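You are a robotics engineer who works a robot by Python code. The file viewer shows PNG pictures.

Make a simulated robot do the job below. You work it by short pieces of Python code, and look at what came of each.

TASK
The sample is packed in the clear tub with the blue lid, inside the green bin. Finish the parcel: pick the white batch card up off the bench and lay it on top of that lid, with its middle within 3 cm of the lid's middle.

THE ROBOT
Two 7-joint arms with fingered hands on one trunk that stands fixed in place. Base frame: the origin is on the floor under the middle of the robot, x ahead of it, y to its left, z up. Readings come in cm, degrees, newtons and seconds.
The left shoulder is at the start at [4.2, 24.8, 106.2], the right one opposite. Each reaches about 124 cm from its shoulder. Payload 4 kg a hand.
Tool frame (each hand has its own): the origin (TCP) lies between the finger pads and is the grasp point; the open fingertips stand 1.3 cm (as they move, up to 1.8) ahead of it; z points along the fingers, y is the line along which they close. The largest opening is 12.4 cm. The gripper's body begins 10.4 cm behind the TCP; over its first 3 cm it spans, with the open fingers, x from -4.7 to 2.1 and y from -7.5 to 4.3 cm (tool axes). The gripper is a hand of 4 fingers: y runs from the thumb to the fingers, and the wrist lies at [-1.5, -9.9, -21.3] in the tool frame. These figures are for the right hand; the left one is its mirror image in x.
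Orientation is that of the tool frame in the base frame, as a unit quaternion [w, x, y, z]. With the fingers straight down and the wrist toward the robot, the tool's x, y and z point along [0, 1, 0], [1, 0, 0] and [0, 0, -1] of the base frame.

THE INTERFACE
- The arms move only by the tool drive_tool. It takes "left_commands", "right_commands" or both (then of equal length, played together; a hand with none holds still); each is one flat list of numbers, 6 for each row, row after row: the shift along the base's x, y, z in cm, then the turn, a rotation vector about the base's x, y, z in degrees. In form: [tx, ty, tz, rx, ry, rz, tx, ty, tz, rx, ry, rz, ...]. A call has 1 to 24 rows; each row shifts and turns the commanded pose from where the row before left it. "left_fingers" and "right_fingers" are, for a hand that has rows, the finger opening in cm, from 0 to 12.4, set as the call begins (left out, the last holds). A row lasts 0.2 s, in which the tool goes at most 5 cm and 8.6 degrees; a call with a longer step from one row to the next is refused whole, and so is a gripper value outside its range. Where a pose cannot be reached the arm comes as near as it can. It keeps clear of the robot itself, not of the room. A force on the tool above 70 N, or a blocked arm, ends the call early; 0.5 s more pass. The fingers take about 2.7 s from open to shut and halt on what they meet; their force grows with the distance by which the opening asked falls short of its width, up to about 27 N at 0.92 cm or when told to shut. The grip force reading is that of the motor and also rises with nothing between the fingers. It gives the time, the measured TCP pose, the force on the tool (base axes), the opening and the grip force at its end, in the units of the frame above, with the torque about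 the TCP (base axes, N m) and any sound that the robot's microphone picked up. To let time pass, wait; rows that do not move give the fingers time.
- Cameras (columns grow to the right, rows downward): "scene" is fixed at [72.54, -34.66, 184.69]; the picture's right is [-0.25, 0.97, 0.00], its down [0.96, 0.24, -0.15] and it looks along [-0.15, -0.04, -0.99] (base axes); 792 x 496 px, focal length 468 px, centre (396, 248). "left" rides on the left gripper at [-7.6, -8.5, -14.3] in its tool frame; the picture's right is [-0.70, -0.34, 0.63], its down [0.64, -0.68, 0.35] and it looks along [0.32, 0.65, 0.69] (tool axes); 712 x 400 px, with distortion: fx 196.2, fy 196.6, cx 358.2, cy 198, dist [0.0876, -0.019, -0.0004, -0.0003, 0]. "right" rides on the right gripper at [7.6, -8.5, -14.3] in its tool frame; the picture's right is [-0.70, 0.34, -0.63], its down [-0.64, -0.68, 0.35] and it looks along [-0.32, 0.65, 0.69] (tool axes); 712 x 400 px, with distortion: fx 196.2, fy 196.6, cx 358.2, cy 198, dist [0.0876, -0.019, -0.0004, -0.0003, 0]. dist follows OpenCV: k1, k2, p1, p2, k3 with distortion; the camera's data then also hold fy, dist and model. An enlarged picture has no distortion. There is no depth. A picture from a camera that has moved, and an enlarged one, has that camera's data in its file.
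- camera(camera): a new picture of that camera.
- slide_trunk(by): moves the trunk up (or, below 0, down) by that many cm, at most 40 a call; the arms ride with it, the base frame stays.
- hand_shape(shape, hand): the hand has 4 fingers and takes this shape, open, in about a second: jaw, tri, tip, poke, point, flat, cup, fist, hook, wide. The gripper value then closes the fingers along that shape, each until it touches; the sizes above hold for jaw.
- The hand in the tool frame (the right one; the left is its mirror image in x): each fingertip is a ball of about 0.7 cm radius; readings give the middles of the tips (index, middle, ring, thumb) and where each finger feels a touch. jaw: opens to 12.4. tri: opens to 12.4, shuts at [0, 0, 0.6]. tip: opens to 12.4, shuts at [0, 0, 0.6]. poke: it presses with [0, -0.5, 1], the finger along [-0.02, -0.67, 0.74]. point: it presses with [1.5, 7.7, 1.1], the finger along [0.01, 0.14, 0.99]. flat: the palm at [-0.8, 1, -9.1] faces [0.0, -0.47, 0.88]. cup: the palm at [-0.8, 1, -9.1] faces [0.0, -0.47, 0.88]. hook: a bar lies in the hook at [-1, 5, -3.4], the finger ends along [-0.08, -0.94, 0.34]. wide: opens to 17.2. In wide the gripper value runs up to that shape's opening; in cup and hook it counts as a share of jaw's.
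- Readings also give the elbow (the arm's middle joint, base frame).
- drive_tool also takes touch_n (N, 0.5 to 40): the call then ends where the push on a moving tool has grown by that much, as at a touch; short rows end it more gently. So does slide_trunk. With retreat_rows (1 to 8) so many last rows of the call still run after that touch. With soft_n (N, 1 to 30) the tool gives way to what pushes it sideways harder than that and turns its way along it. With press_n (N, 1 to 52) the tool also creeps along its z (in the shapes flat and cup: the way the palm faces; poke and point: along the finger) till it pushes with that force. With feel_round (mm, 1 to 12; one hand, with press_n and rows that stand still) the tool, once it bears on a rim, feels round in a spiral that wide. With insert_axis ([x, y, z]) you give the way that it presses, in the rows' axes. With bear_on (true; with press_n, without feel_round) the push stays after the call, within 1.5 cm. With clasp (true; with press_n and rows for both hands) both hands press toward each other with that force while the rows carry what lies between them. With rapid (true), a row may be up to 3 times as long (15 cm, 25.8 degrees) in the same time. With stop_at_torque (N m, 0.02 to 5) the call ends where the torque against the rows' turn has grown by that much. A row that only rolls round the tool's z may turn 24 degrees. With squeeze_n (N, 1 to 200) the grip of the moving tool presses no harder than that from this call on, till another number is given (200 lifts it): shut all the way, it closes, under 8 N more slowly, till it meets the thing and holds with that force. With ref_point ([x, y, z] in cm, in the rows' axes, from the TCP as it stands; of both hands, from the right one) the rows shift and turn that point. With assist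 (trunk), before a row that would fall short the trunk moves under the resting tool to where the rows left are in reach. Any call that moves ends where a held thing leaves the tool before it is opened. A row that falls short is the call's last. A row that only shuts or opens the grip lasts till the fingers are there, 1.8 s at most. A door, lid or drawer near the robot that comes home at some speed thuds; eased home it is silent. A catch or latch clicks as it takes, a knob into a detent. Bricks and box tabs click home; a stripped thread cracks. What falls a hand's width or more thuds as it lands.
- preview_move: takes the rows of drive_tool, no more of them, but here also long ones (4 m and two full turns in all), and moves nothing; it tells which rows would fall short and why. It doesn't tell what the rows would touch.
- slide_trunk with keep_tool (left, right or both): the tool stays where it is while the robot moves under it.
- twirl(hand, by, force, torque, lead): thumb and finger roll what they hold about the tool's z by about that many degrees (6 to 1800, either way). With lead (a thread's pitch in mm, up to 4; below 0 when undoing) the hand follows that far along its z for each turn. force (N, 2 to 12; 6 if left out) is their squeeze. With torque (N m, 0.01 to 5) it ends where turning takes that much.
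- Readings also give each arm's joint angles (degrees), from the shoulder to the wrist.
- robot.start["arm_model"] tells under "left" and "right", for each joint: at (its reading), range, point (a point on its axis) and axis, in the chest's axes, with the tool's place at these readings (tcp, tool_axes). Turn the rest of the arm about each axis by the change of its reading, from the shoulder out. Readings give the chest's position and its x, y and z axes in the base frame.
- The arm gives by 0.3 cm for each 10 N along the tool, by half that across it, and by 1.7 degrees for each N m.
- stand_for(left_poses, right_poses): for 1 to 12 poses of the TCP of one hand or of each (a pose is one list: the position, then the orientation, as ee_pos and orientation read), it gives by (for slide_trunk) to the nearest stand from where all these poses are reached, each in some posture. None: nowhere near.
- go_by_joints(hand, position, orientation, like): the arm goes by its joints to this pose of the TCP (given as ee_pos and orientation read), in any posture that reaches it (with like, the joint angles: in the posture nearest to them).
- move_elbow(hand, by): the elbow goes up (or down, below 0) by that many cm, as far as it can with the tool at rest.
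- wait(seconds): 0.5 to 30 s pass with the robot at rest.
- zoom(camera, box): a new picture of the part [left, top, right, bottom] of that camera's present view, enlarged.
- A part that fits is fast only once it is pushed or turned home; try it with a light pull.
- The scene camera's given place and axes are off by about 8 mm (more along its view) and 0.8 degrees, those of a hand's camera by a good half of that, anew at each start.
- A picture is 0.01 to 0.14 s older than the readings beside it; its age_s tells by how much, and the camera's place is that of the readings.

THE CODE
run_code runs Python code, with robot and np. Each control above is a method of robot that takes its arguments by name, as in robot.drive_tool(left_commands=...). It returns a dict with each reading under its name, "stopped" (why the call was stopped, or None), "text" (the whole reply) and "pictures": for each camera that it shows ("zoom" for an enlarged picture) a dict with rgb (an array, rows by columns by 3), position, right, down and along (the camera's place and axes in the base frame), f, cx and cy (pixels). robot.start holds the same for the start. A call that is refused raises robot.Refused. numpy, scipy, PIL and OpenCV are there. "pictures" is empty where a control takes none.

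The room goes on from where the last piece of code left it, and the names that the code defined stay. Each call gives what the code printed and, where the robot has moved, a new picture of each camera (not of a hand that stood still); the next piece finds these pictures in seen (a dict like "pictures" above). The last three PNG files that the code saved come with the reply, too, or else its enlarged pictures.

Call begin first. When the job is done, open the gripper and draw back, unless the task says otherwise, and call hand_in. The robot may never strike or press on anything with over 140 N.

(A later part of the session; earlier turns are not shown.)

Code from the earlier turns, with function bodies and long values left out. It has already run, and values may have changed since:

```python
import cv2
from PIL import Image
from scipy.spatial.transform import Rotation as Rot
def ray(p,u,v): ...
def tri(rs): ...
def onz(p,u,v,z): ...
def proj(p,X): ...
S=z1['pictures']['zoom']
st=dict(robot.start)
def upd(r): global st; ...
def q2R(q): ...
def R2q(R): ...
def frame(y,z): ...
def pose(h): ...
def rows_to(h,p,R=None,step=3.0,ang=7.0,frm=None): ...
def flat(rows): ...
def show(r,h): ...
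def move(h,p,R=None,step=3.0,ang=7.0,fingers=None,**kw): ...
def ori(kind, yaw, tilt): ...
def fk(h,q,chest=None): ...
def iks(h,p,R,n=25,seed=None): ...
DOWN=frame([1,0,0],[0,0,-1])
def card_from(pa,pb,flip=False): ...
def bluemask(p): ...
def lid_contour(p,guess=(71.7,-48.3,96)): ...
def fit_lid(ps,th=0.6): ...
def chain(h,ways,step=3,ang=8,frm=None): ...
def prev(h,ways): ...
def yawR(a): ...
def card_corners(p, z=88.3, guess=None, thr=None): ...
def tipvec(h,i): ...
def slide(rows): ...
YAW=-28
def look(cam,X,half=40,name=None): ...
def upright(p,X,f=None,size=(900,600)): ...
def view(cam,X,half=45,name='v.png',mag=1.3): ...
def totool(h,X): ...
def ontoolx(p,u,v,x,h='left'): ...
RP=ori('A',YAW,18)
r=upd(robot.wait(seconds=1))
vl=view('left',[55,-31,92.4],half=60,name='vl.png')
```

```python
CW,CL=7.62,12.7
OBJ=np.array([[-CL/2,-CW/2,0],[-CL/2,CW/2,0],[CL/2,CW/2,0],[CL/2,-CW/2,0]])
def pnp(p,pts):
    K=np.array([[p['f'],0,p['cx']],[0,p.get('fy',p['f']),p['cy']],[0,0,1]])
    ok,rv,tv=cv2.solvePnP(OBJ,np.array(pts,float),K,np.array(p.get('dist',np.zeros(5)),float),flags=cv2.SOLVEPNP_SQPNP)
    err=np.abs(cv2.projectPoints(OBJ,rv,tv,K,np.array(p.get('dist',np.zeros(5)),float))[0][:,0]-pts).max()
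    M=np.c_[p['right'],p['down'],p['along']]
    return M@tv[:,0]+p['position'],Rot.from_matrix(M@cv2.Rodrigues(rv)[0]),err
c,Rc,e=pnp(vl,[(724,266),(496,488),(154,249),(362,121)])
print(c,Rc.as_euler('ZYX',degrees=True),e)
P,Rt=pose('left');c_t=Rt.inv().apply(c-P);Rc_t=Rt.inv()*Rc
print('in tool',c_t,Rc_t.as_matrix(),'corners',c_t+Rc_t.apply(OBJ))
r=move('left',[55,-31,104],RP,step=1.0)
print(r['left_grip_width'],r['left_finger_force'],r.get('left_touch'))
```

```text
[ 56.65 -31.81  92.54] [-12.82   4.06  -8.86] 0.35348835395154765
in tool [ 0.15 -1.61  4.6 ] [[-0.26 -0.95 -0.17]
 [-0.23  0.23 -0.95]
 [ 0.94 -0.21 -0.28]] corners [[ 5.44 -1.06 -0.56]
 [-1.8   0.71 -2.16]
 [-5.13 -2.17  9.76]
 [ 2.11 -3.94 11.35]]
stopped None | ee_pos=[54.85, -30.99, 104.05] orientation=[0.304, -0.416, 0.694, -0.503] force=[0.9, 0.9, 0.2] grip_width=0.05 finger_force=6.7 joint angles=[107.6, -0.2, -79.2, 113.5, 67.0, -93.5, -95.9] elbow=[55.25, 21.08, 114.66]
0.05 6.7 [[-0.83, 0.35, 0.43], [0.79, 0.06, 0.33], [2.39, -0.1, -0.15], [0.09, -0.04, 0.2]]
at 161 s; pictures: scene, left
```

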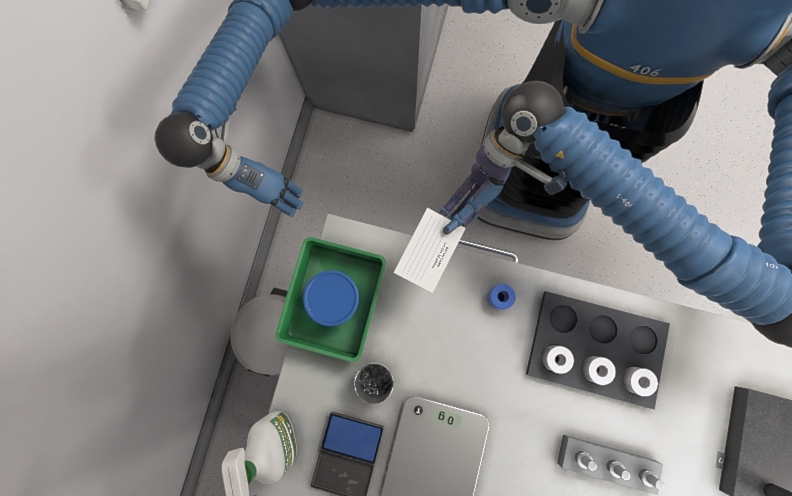

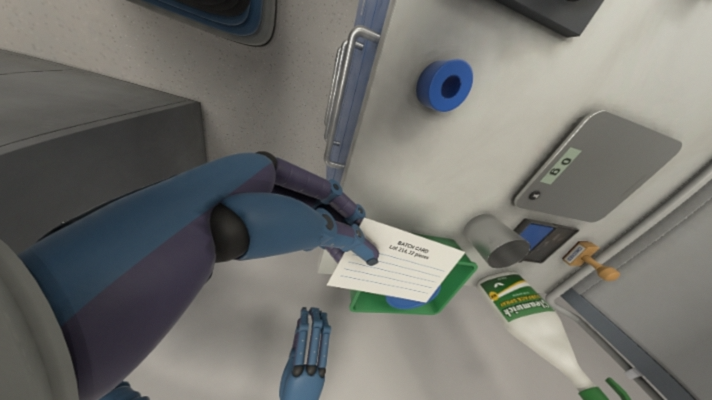

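```python
LID=np.array([72.1,-48.7,95.8])
c_t2=c_t+np.array([-0.1,0.35,0.35])
def place_pose(cen,yaw,tilt):
    Rc_=yawR(yaw)*Rot.from_euler('y',tilt,degrees=True);Rt_=Rc_*Rc_t.inv()
    return np.array(cen)-Rt_.apply(c_t2),Rt_
Ph,Rpl=place_pose(LID+[0,0,6],-23,16);print(Ph,Rpl.as_matrix())
prev('left',[(Ph,Rpl),(Ph-[0,0,5],Rpl)])
prev('right',[([54,-68,104],yawR(60)*DOWN),([64,-70,101],yawR(40)*DOWN),([72.5,-57.5,103],yawR(60)*DOWN),([72.5,-57.5,97],yawR(60)*DOWN)])
r=move('right',[54,-68,104],yawR(60)*DOWN,step=2,ang=5)
r=upd(robot.hand_shape(shape='point',hand='right'))
r=move('right',[64,-70,101],yawR(40)*DOWN,step=2,ang=5)
print(r['right_fingertips'])
r=move('left',Ph+[0,0,1.5],Rpl,step=1.0,ang=2)
print(r['left_grip_width'],r['left_finger_force'],r.get('left_touch'))
```

```text
[ 68.34 -45.61 103.33] [[-0.65 -0.35  0.68]
 [-0.76  0.4  -0.52]
 [-0.09 -0.85 -0.52]]
every row is in reach
left fingertips at the last pose, as now bent (base frame): [[68.9, -44.9, 97.4], [67.8, -46.2, 97.5], [66.6, -47.3, 97.8], [69.0, -46.2, 98.7]]
every row is in reach
right fingertips at the last pose, as now bent (base frame): [[72.8, -55.3, 96.5], [74.3, -56.1, 96.5], [75.7, -56.9, 97.0], [71.3, -59.5, 96.3]]
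stopped None | ee_pos=[53.94, -68.02, 103.95] orientation=[-0.003, 0.257, 0.966, -0.001] force=[-0.7, -0.1, -0.4] grip_width=2.86 finger_force=0.0 joint angles=[19.7, 82.9, 19.9, 96.6, 115.4, -97.1, -45.2] elbow=[8.67, -76.57, 101.53]
stopped None | ee_pos=[63.96, -70.2, 101.13] orientation=[-0.001, 0.426, 0.905, -0.003] force=[-0.9, 0.0, -0.3] grip_width=11.62 finger_force=0.0 joint angles=[3.2, 102.5, 12.2, 90.0, 125.2, -66.7, -40.7] elbow=[8.91, -75.37, 117.15]
[[1.49, 7.61, 0.48], [-1.05, -1.05, -7.03], [-2.37, -1.36, -7.64], [1.95, 4.82, -3.03]]
stopped None | ee_pos=[68.31, -45.45, 104.89] orientation=[0.239, -0.346, 0.801, -0.426] force=[0.0, 0.0, -0.9] grip_width=0.23 finger_force=7.2 joint angles=[116.0, -13.6, -86.5, 74.5, 86.6, -83.0, -131.6] elbow=[51.61, 9.13, 120.7]
0.23 7.2 [[-0.81, 0.42, 0.47], [0.82, 0.09, 0.28], [2.44, -0.11, -0.15], [0.01, -0.01, 0.23]]
at 171 s; pictures: scene, right, left
```

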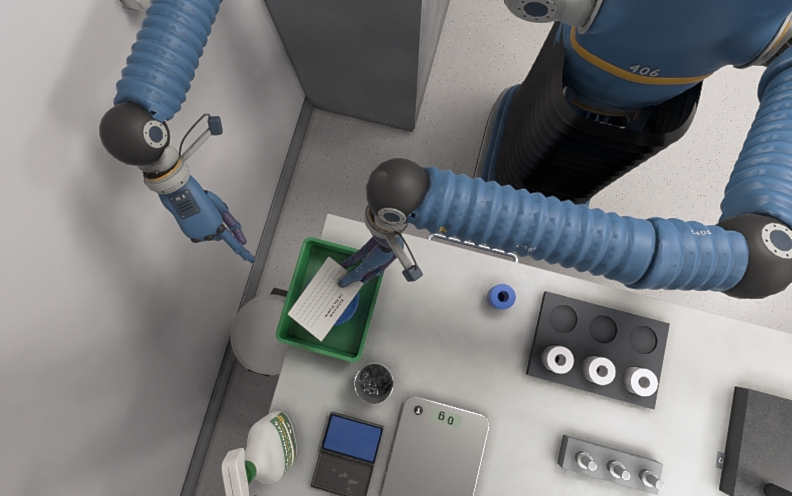

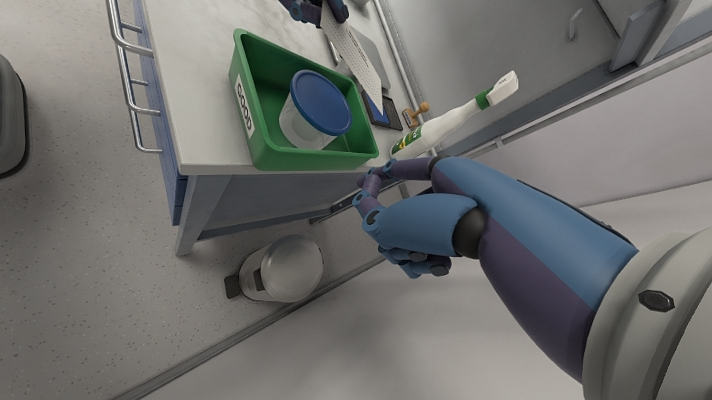

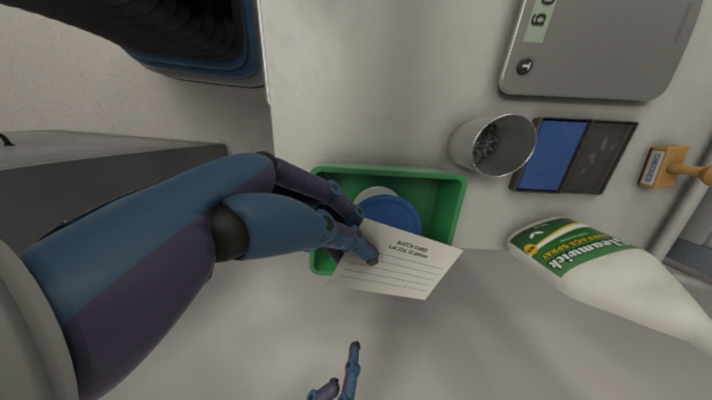

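```python
r=move('left',Ph-[0,0,2.5],Rpl,step=0.5,touch_n=2)
r=upd(robot.wait(seconds=0.5))
zs=robot.zoom(camera='scene',box=[265,240,400,360])['pictures']['zoom']
Image.fromarray(zs['rgb']).save('zs.png')
vr=view('right',[69,-47,98],half=60,name='vr.png',mag=1.2)
vl=view('left',[71,-48,98],half=70,name='vl.png',mag=1.2)
print('scene lid',fit_lid([S]),onz(S,261,270,96.6))
```

```text
stopped None | ee_pos=[68.35, -45.78, 100.81] orientation=[0.239, -0.346, 0.802, -0.425] force=[-0.3, 0.1, -0.4] grip_width=0.23 finger_force=7.2 joint angles=[113.5, -13.8, -88.2, 75.7, 84.4, -81.4, -130.3] elbow=[52.1, 9.01, 118.33]
scene lid (array([ 72.3 , -37.47, 165.69,   1.1 ,   0.59]), np.float64(0.010372133630241913)) [ 71.42 -47.52  96.6 ]
at 174 s; pictures: scene, left, zs.png, vr.png, vl.png
```

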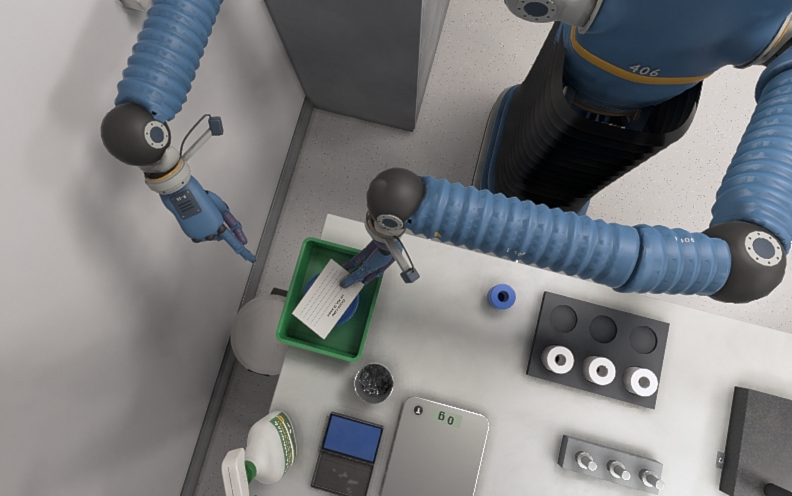

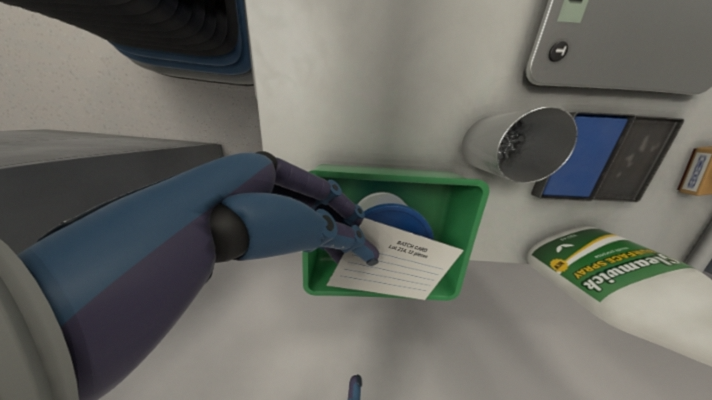

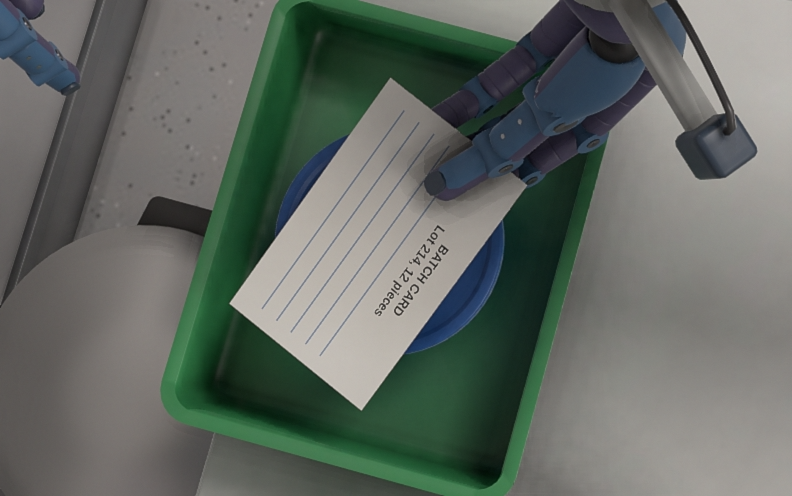

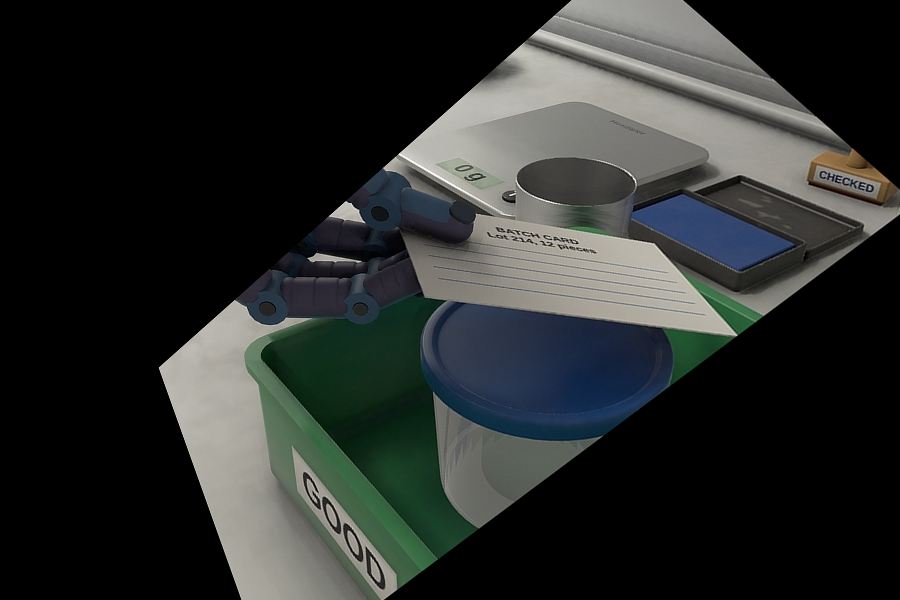

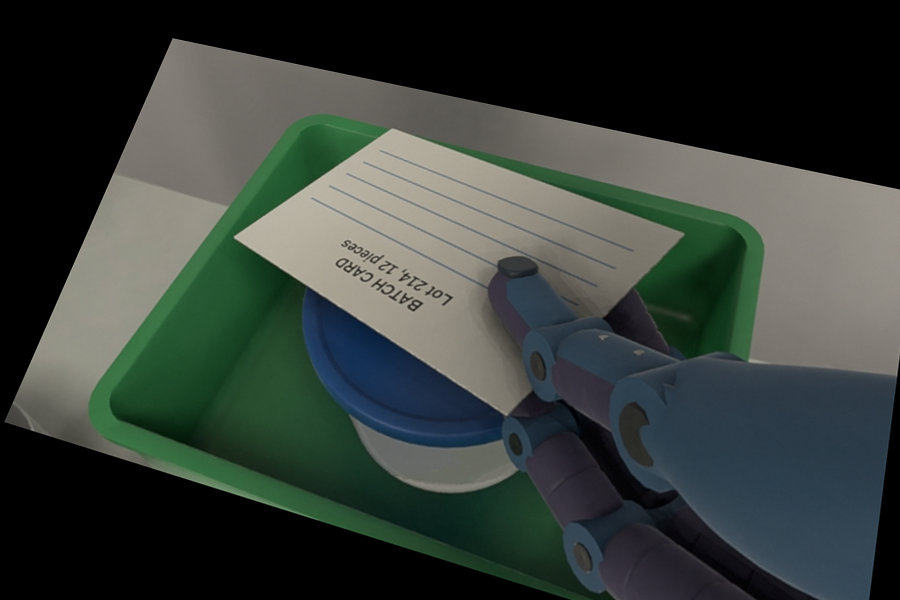

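```python
def cardcorner_px():
    z=robot.zoom(camera='left',box=[400,225,490,315])['pictures']['zoom']
    a=z['rgb'].astype(int);m=((a[...,0]>a[...,2]+8)&(a[...,0]>=a[...,1]-1)&(a[...,0]>95)).astype(np.uint8)
    m=cv2.morphologyEx(m,cv2.MORPH_CLOSE,np.ones((7,7)));m=cv2.morphologyEx(m,cv2.MORPH_OPEN,np.ones((3,3)))
    n,lab=cv2.connectedComponents(m);u,v=proj(z,pose('left')[0]+pose('left')[1].apply(c_t+Rc_t.apply([4.5,1,0]))).astype(int)
    ys,xs=np.nonzero(lab==lab[v,u]);i=np.argmax(xs)
    return (xs[i],ys[i]),z
print(cardcorner_px()[0])
for k in range(7):
    r=upd(robot.drive_tool(left_commands=[0,0,-0.15,0,0,0]*2,touch_n=2))
    cp,z=cardcorner_px()
    print(r['left_ee_pos'],r['stopped'],r['left_force'],cp,r.get('left_touch'))
    if k==0: c0=np.array(cp)
    if r['stopped'] or np.abs(np.array(cp)-c0).max()>5: break
vr=view('right',[69,-47,97],half=60,name='vr.png',mag=1.2)
Image.fromarray(z['rgb']).save('z.png')
```

```text
(np.int64(437), np.int64(113))
[68.33, -45.82, 100.57] None [-0.8, -0.3, 0.3] (np.int64(437), np.int64(113)) [[-0.83, 0.33, 0.26], [0.78, 0.11, 0.3], [2.43, -0.13, -0.09], [-0.02, 0.01, 0.22]]
[68.3, -45.72, 100.2] None [-1.0, -0.7, -0.1] (np.int64(441), np.int64(120)) [[-0.81, 0.42, 0.29], [0.86, 0.05, 0.29], [2.39, -0.08, -0.15], [0.1, -0.02, 0.13]]
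at 175 s; pictures: scene, left, vr.png, z.png
```

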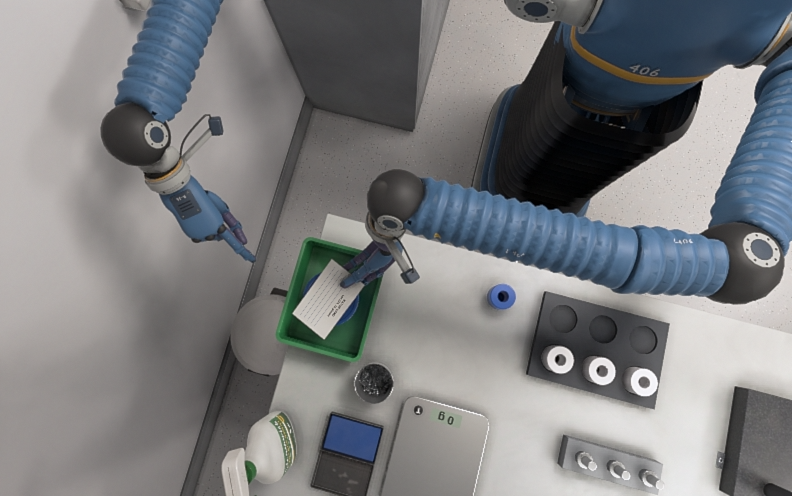

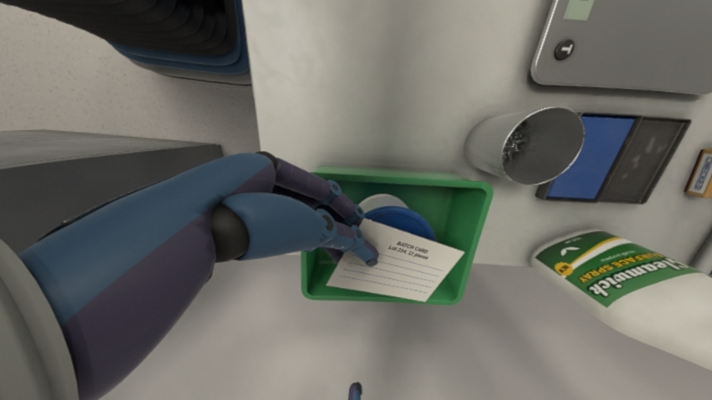

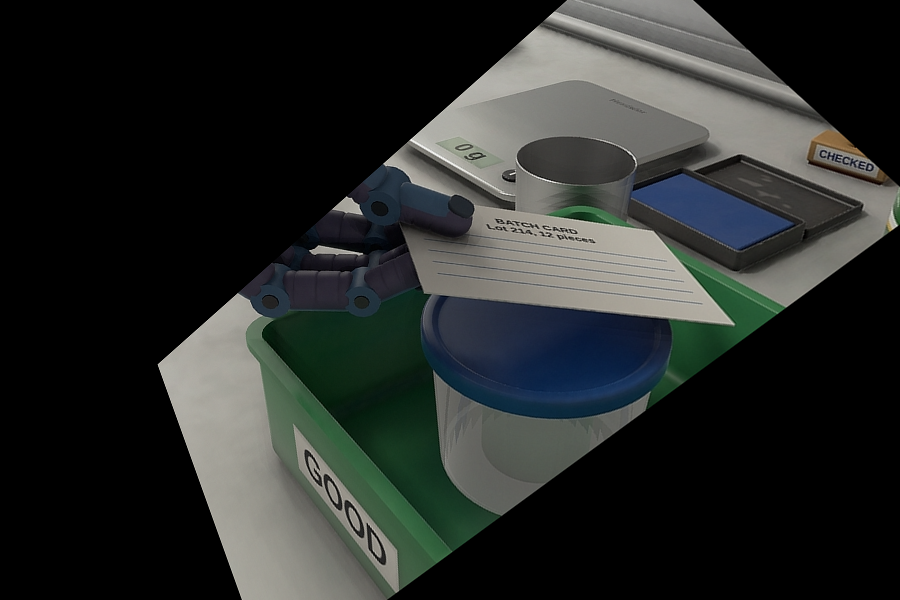

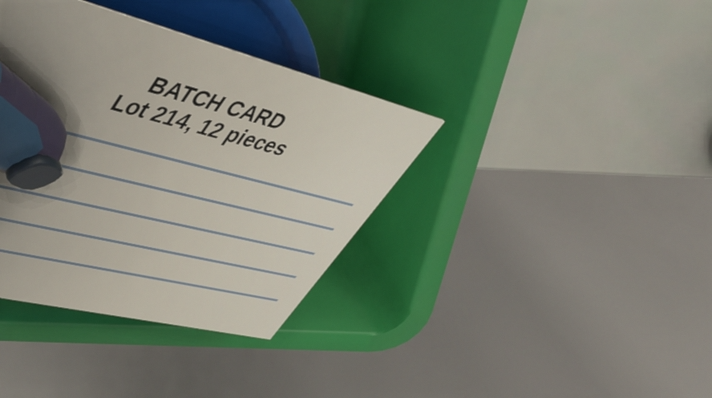

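```python
r=upd(robot.drive_tool(left_commands=[0,0,-0.15,0,0,0]*2,touch_n=2))
cp,z=cardcorner_px()
print(r['left_ee_pos'],r['stopped'],r['left_force'],cp,r.get('left_touch'),r['left_fingertips'])
zs=robot.zoom(camera='scene',box=[265,240,400,360])['pictures']['zoom']
Image.fromarray(zs['rgb']).save('zs.png')
vr=view('right',[70,-48,97],half=60,name='vr.png',mag=1.4)
vl=view('left',[71,-48,98],half=70,name='vl.png',mag=1.2)
```

```text
[68.2, -45.77, 99.77] None [0.3, -0.1, 0.2] (np.int64(441), np.int64(120)) [[-0.76, 0.4, 0.33], [0.81, 0.07, 0.26], [2.38, -0.1, -0.05], [0.13, -0.05, 0.13]] [[-0.7, 0.7, 0.49], [0.83, 0.73, 0.48], [2.58, 0.4, -0.1], [0.11, -0.79, 0.6]]
at 176 s; pictures: scene, zs.png, vr.png, vl.png
```

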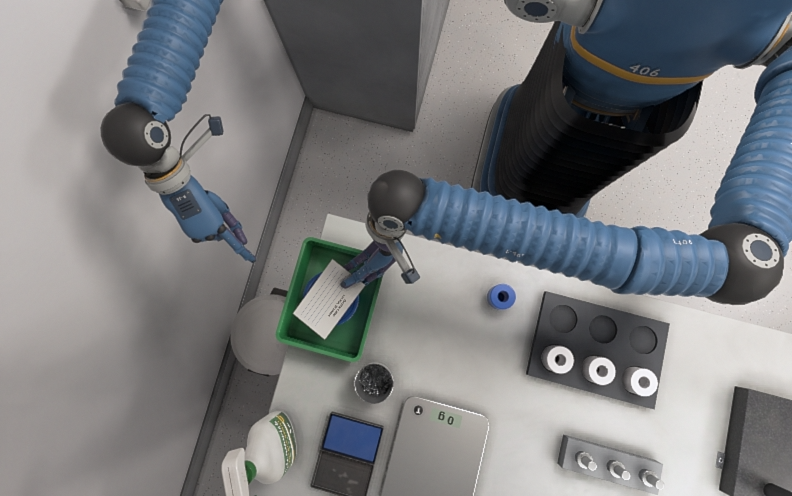

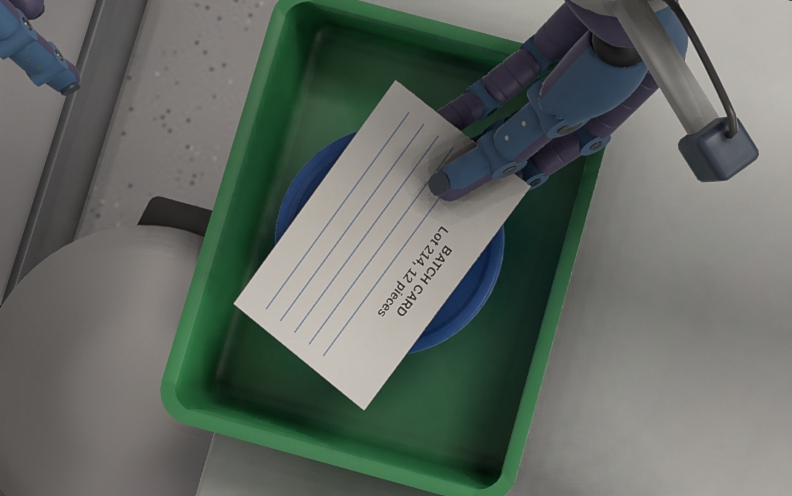

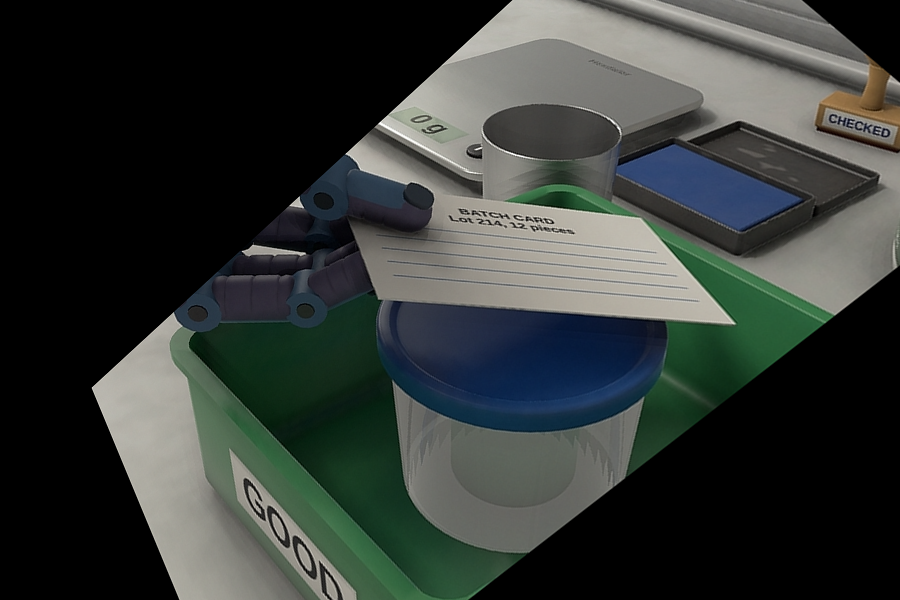

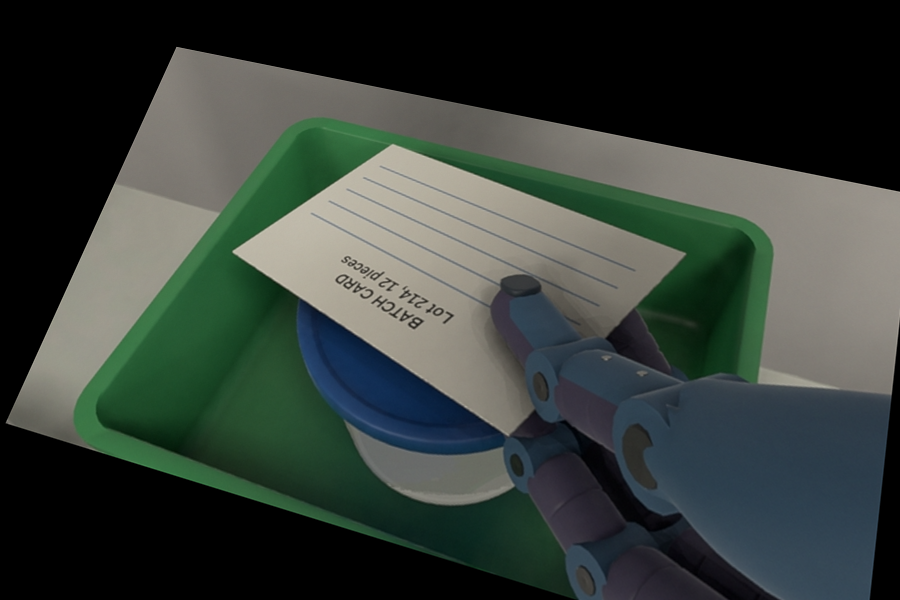

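```python
c,Rc,e=pnp(vl,[(686,255),(510,437),(233,251),(392,145)])
print(c,Rc.as_euler('ZYX',degrees=True),e,'far rim contact z',c+Rc.apply([5.2,0,0]))
P,Rt=pose('left');c_t=Rt.inv().apply(c-P);Rc_t=Rt.inv()*Rc
print('D',tri([ray(vr,736,324),ray(zs,234,303)]),'C',tri([ray(vr,641,218),ray(zs,364,409)]),'A',tri([ray(vr,381,300),ray(zs,395,80)]))
print('lid',tri([ray(vr,522,345),ray(zs,390,239)]))
c0=np.array(cp)
for k in range(6):
    r=upd(robot.drive_tool(left_commands=[0,0,-0.15,0,0,0]*2,touch_n=2))
    cp,z=cardcorner_px()
    print(r['left_ee_pos'],r['stopped'],r['left_force'],cp,r.get('left_touch'))
    if r['stopped'] or np.abs(np.array(cp)-c0).max()>5: break
vr=view('right',[69,-47,97],half=60,name='vr.png',mag=1.4)
```

```text
[ 71.84 -49.03  98.75] [-23.15  14.89   0.12] 0.8922225275149458 far rim contact z [ 76.46 -51.01  97.42]
D (array([ 76.42, -54.26,  96.55]), [0.85, 0.85]) C (array([ 79.54, -47.23,  96.63]), [0.83, 0.83]) A (array([ 65.29, -49.23,  99.5 ]), [0.83, 0.83])
lid (array([ 72.  , -48.41,  94.34]), [0.86, 0.86])
[68.33, -45.76, 99.56] None [-0.5, -0.3, -0.2] (np.int64(443), np.int64(121)) [[-0.88, 0.44, 0.27], [0.89, 0.12, 0.31], [2.48, -0.08, -0.05], [-0.03, -0.03, 0.2]]
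[68.36, -45.75, 99.25] None [0.8, -0.4, -0.2] (np.int64(449), np.int64(123)) [[-0.91, 0.31, 0.34], [0.76, 0.06, 0.27], [2.54, -0.13, -0.08], [-0.02, -0.01, 0.19]]
at 178 s; pictures: scene, left, vr.png
```

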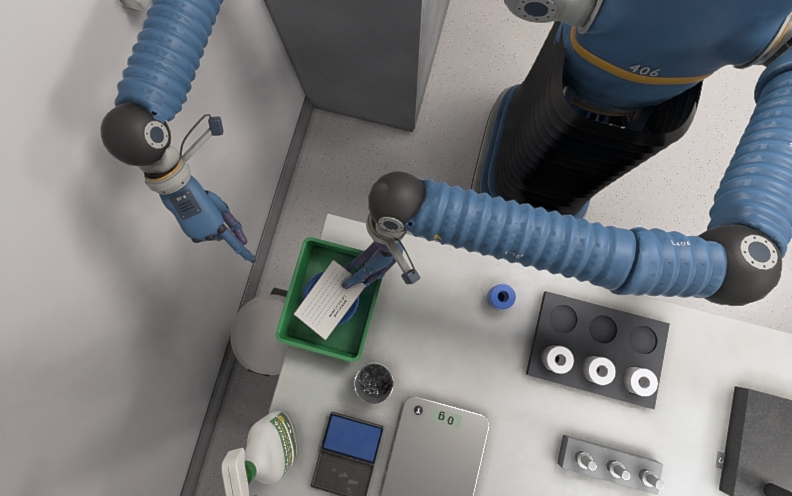

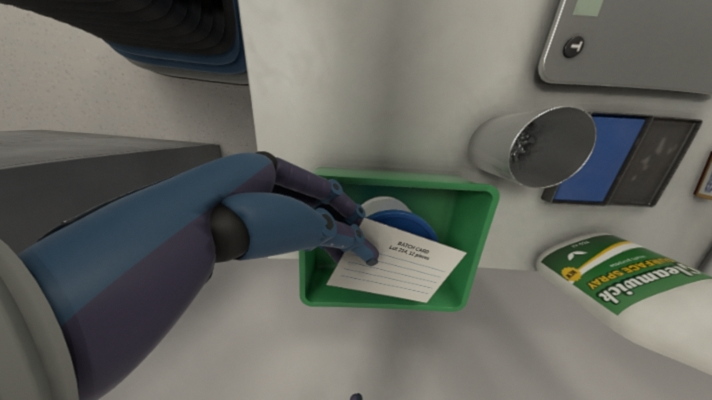

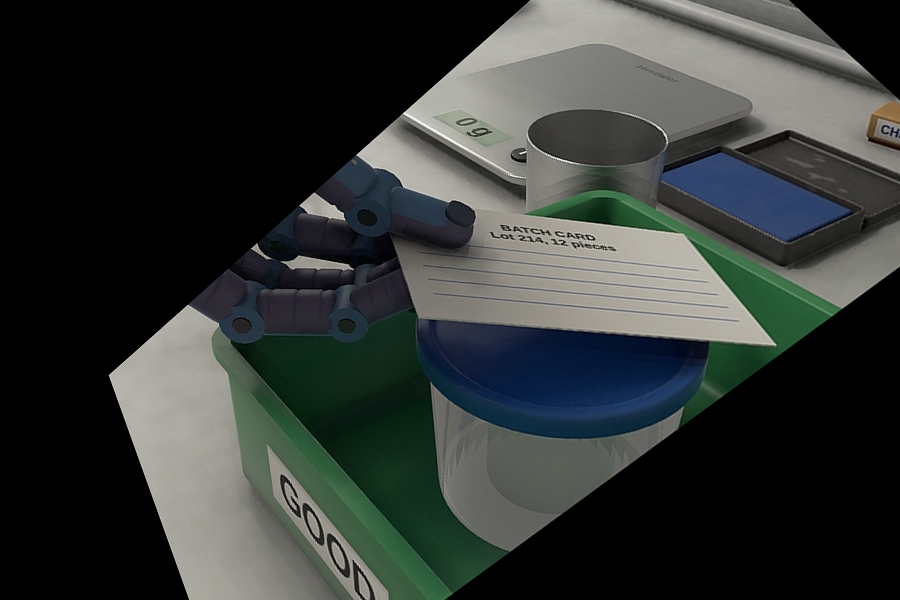

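```python
for k in range(3):
    r=upd(robot.drive_tool(left_commands=[0,0,-0.15,0,0,0]*2,touch_n=2))
    cp,z=cardcorner_px()
    print(r['left_ee_pos'],r['stopped'],r['left_force'],cp,r.get('left_touch'))
    if r['stopped']: break
vr=view('right',[69,-47,97],half=60,name='vr.png',mag=1.4)
vl=view('left',[71,-48,97],half=70,name='vl.png',mag=1.2)
```

```text
[68.33, -45.71, 98.98] None [0.2, -0.2, -0.4] (np.int64(449), np.int64(123)) [[-0.89, 0.39, 0.25], [0.82, 0.11, 0.28], [2.48, -0.13, -0.08], [0.03, -0.03, 0.25]]
[68.35, -45.67, 98.61] None [-0.1, 0.8, 0.0] (np.int64(452), np.int64(125)) [[-0.86, 0.36, 0.29], [0.8, 0.07, 0.35], [2.46, -0.05, -0.14], [0.02, -0.02, 0.21]]
[68.34, -45.87, 98.38] None [-0.2, 0.7, 0.7] (np.int64(460), np.int64(136)) [[-0.94, 0.38, 0.31], [0.87, 0.09, 0.24], [2.43, -0.09, -0.08], [-0.02, -0.15, 0.56]]
at 181 s; pictures: scene, left, vr.png, vl.png
```

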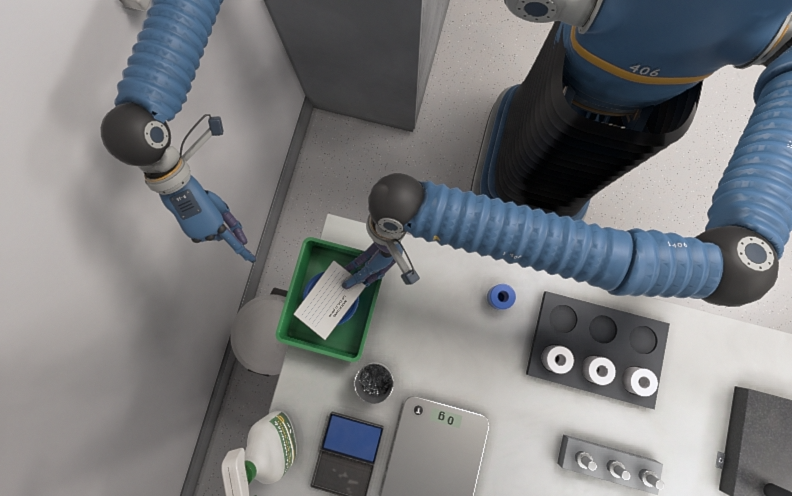

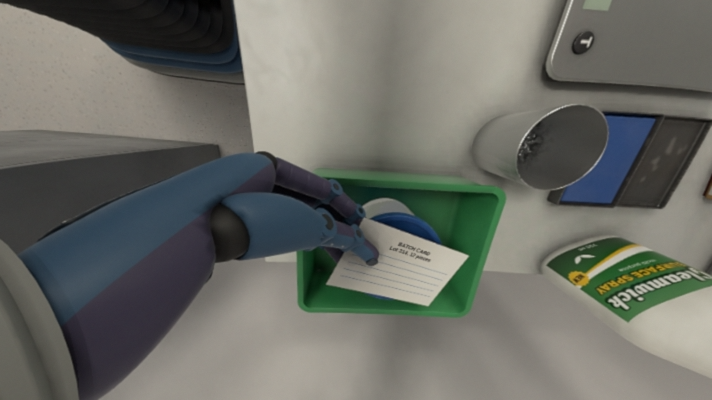

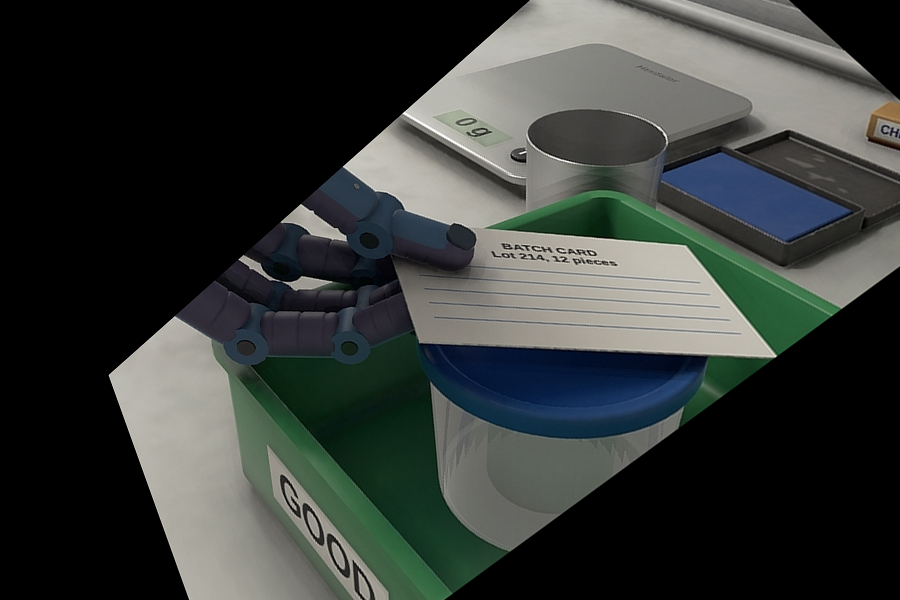

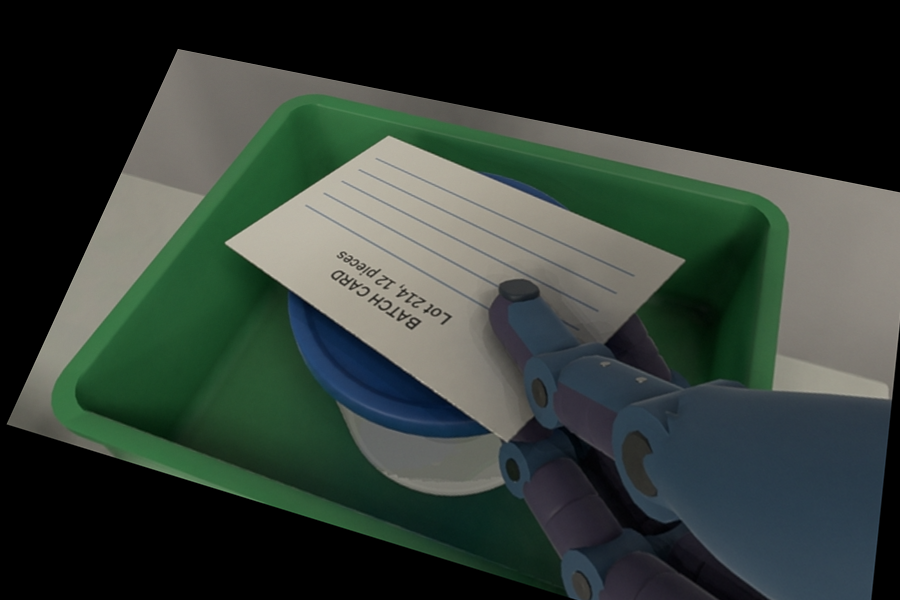

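```python
c,Rc,e=pnp(vl,[(685,260),(510,443),(225,243),(389,136)])
print(c,Rc.as_euler('ZYX',degrees=True),e)
u=np.array([np.cos(np.radians(-23)),np.sin(np.radians(-23)),0])
PIN=np.array([LID[0],LID[1],96.2])+3.4*u
Rpin=yawR(62)*Rot.from_euler('y',-10,degrees=True)*DOWN
tipR=np.array(st['right_fingertips'][0]);print(tipR)
Ppin=PIN+[0,0,0.7]-Rpin.apply(tipR);print(PIN,Ppin)
prev('right',[(Ppin+[-2,-5,6],Rpin),(Ppin+[0,0,3],Rpin),(Ppin-[0,0,1],Rpin)])
r=move('right',Ppin+[-2,-5,6],Rpin,step=1.5,ang=4)
r=move('right',Ppin+[0,0,2.5],Rpin,step=0.8,touch_n=3)
r=upd(robot.wait(seconds=0.5))
print(pose('right')[0]+tipvec('right',0),r['left_ee_pos'],r['left_force'],r.get('left_touch'))
vl=view('left',[72,-49,97],half=70,name='vl.png',mag=1.2)
zs=robot.zoom(camera='scene',box=[265,240,400,360])['pictures']['zoom']
Image.fromarray(zs['rgb']).save('zs.png')
```

```text
[ 71.95 -49.15  97.66] [-23.25  12.1   -0.09] 0.7776246114527794
[1.49 7.61 0.48]
[ 75.23 -50.03  96.2 ] [ 72.99 -57.42  96.05]
every row is in reach
right fingertips at the last pose, as now bent (base frame): [[75.2, -50.0, 95.9], [72.8, -59.9, 101.7], [73.9, -60.8, 102.3], [73.2, -52.8, 98.8]]
stopped None | ee_pos=[70.93, -62.41, 102.15] orientation=[0.02, 0.239, 0.967, 0.086] force=[-0.7, 0.1, -0.1] grip_width=11.62 finger_force=0.1 joint angles=[-23.3, 110.2, 31.2, 81.8, 150.0, -68.2, -68.6] elbow=[17.34, -72.98, 121.16]
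stopped None | ee_pos=[72.93, -57.51, 98.44] orientation=[0.02, 0.241, 0.967, 0.083] force=[0.4, 0.2, 0.5] grip_width=11.62 finger_force=0.1 joint angles=[-28.5, 111.5, 34.2, 85.7, 149.2, -61.7, -66.7] elbow=[19.7, -72.53, 120.69]
[ 75.19 -50.13  99.28] [68.34, -45.84, 98.41] [-0.3, 0.3, -0.2] [[-0.81, 0.44, 0.24], [0.8, 0.05, 0.15], [2.37, -0.07, -0.05], [0.09, -0.08, 0.53]]
at 186 s; pictures: scene, right, vl.png, zs.png
```

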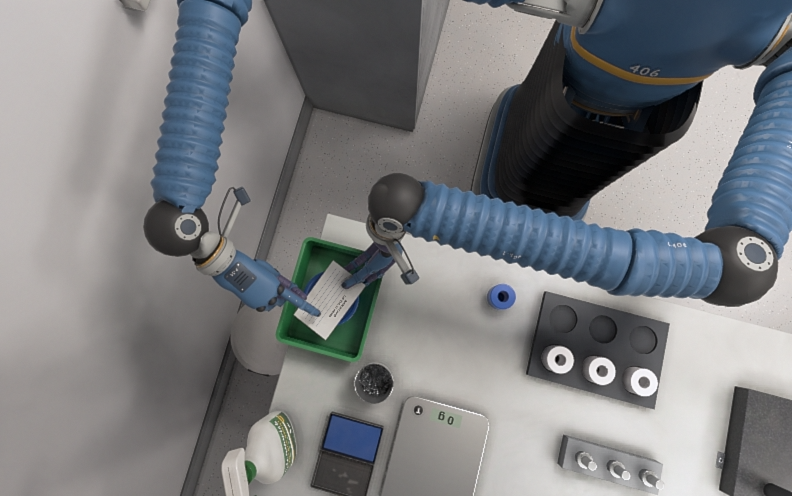

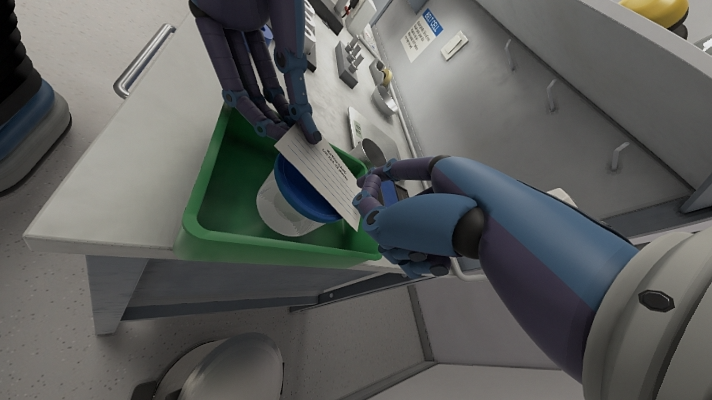

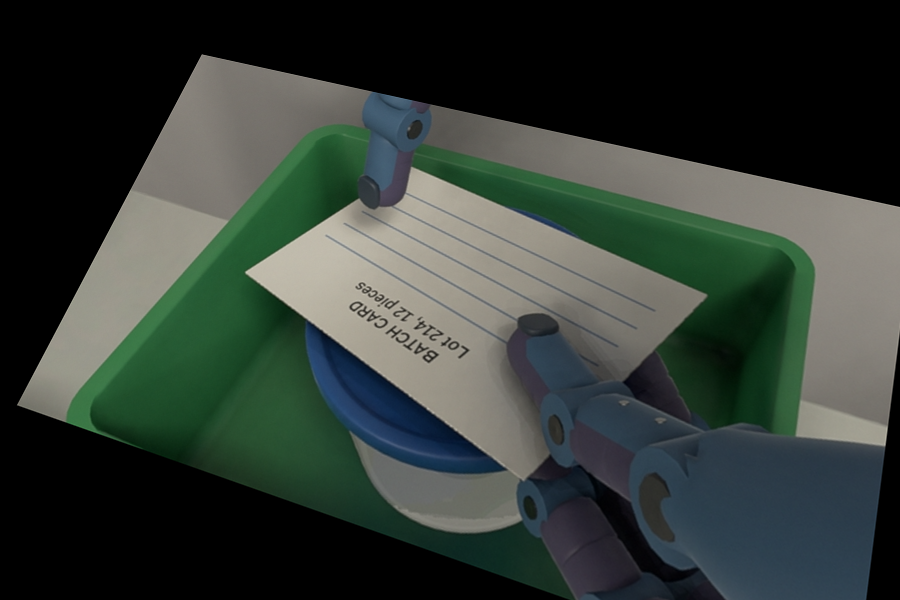

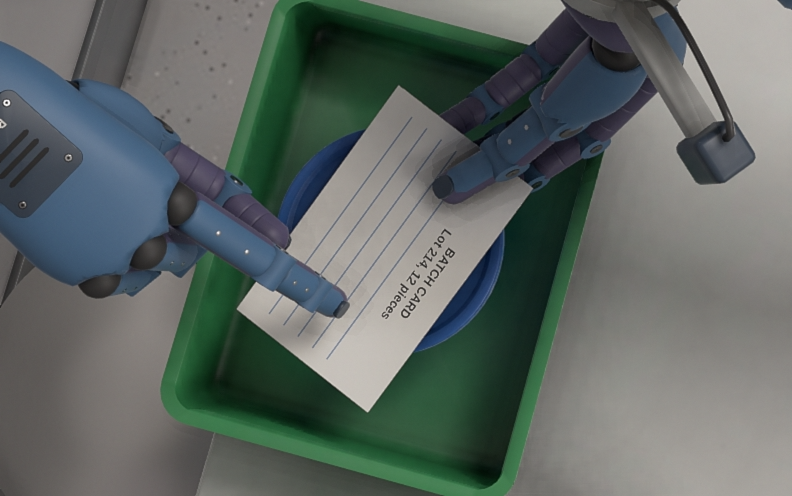

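```python
for k in range(2):
    r=upd(robot.drive_tool(right_commands=[0,0,-0.1,0,0,0]*(20 if k==0 else 10),touch_n=1.5))
    print(r['stopped'],pose('right')[0]+tipvec('right',0),r['right_force'],r.get('right_touch'),r['left_force'],r.get('left_touch'))
    if r['stopped'] or r.get('right_touch'): break
vl=view('left',[72,-49,97],half=70,name='vl.png',mag=1.2)
vr=view('right',[68,-47,97],half=70,name='vr.png',mag=1.2)
```

```text
None [ 75.26 -50.07  97.23] [-0.2, 0.2, 0.2] None [1.0, 0.4, -0.4] [[-0.8, 0.45, 0.29], [0.82, 0.12, 0.23], [2.43, -0.09, -0.13], [0.13, -0.17, 0.5]]
stopped in row 4 (right hand): the force on the tool changed by as much as was asked; the commanded pose now lies on the row's line, as far along as the tool got [ 75.35 -50.24  97.09] [-0.1, 0.0, 0.5] [[1.61, 7.54, 0.94], None, None, None] [-0.3, 0.4, -0.3] [[-0.73, 0.39, 0.29], [0.88, 0.15, 0.29], [2.42, -0.14, -0.09], [0.03, -0.11, 0.42]]
at 192 s; pictures: scene, right, vl.png, vr.png
```

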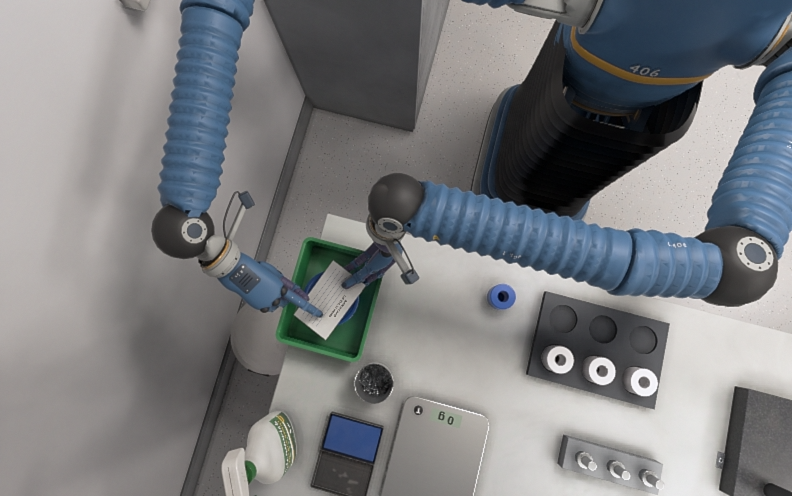

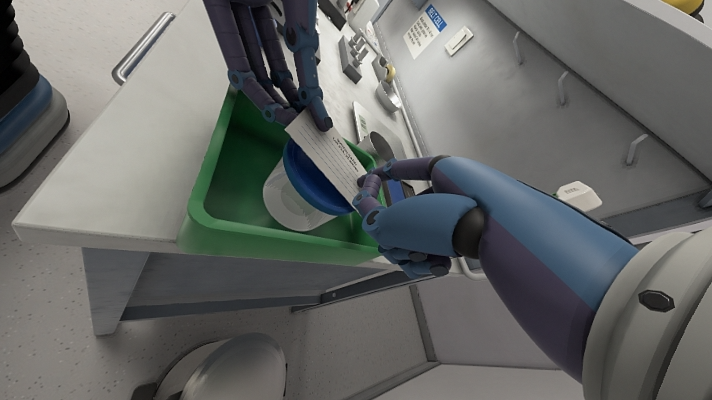

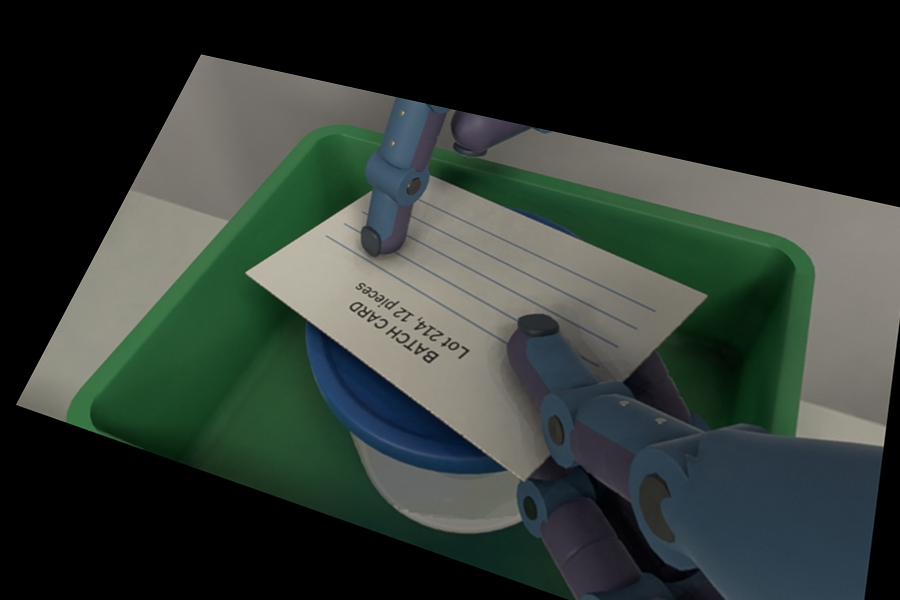

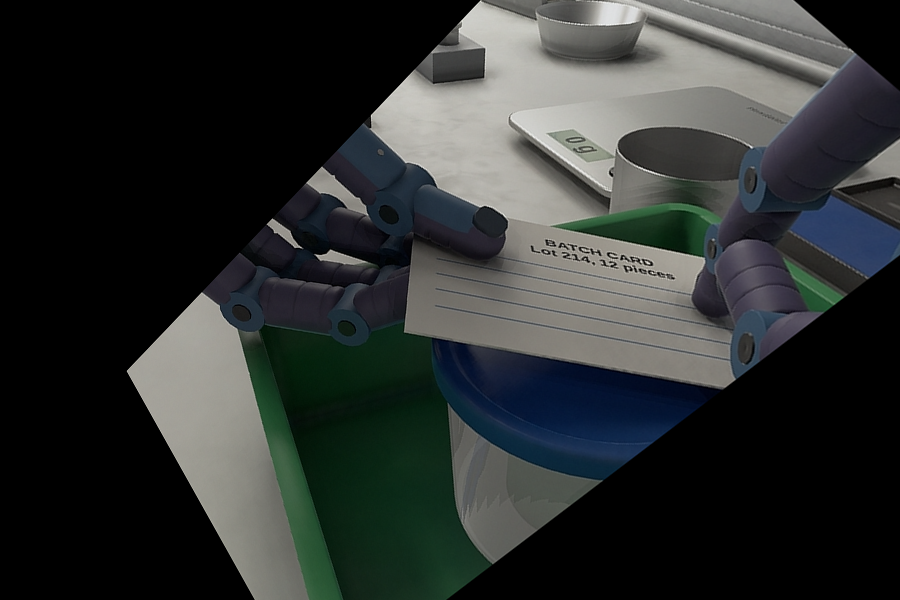

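```python
def both(r):
    print(r['stopped'],'| R tip',pose('right')[0]+tipvec('right',0),r['right_force'],r.get('right_touch'),'| L mid tip',pose('left')[0]+tipvec('left',1),r['left_force'],r['left_grip_width'],r.get('left_touch'))
r=upd(robot.drive_tool(right_commands=[0]*6*5,press_n=1.5,insert_axis=[0,0,-1],bear_on=True));both(r)
yt=pose('left')[1].apply([0,1,0])
r=upd(robot.drive_tool(left_commands=flat([list(-yt*0.5)+[0,0,0]]+[[0]*6]*4),left_fingers=1.0));both(r)
vl=view('left',[72,-49,97],half=70,name='vl.png',mag=1.2)
vr=view('right',[68,-47,97],half=70,name='vr.png',mag=1.2)
```

```text
None | R tip [ 75.31 -50.16  97.2 ] [1.0, -0.5, 0.8] [[1.63, 7.47, 1.02], None, None, None] | L mid tip [ 67.83 -46.52  97.6 ] [-0.4, 0.2, 0.6] 0.22 [[-0.85, 0.45, 0.25], [0.82, 0.13, 0.21], [2.44, -0.05, -0.1], [0.12, -0.22, 0.67]]
None | R tip [ 75.5  -50.06  97.14] [0.0, -0.3, 1.5] [[1.55, 7.57, 0.99], None, None, None] | L mid tip [ 67.88 -46.56  97.57] [0.2, -0.4, 0.0] 0.87 None
at 195 s; pictures: scene, right, left, vl.png, vr.png
```

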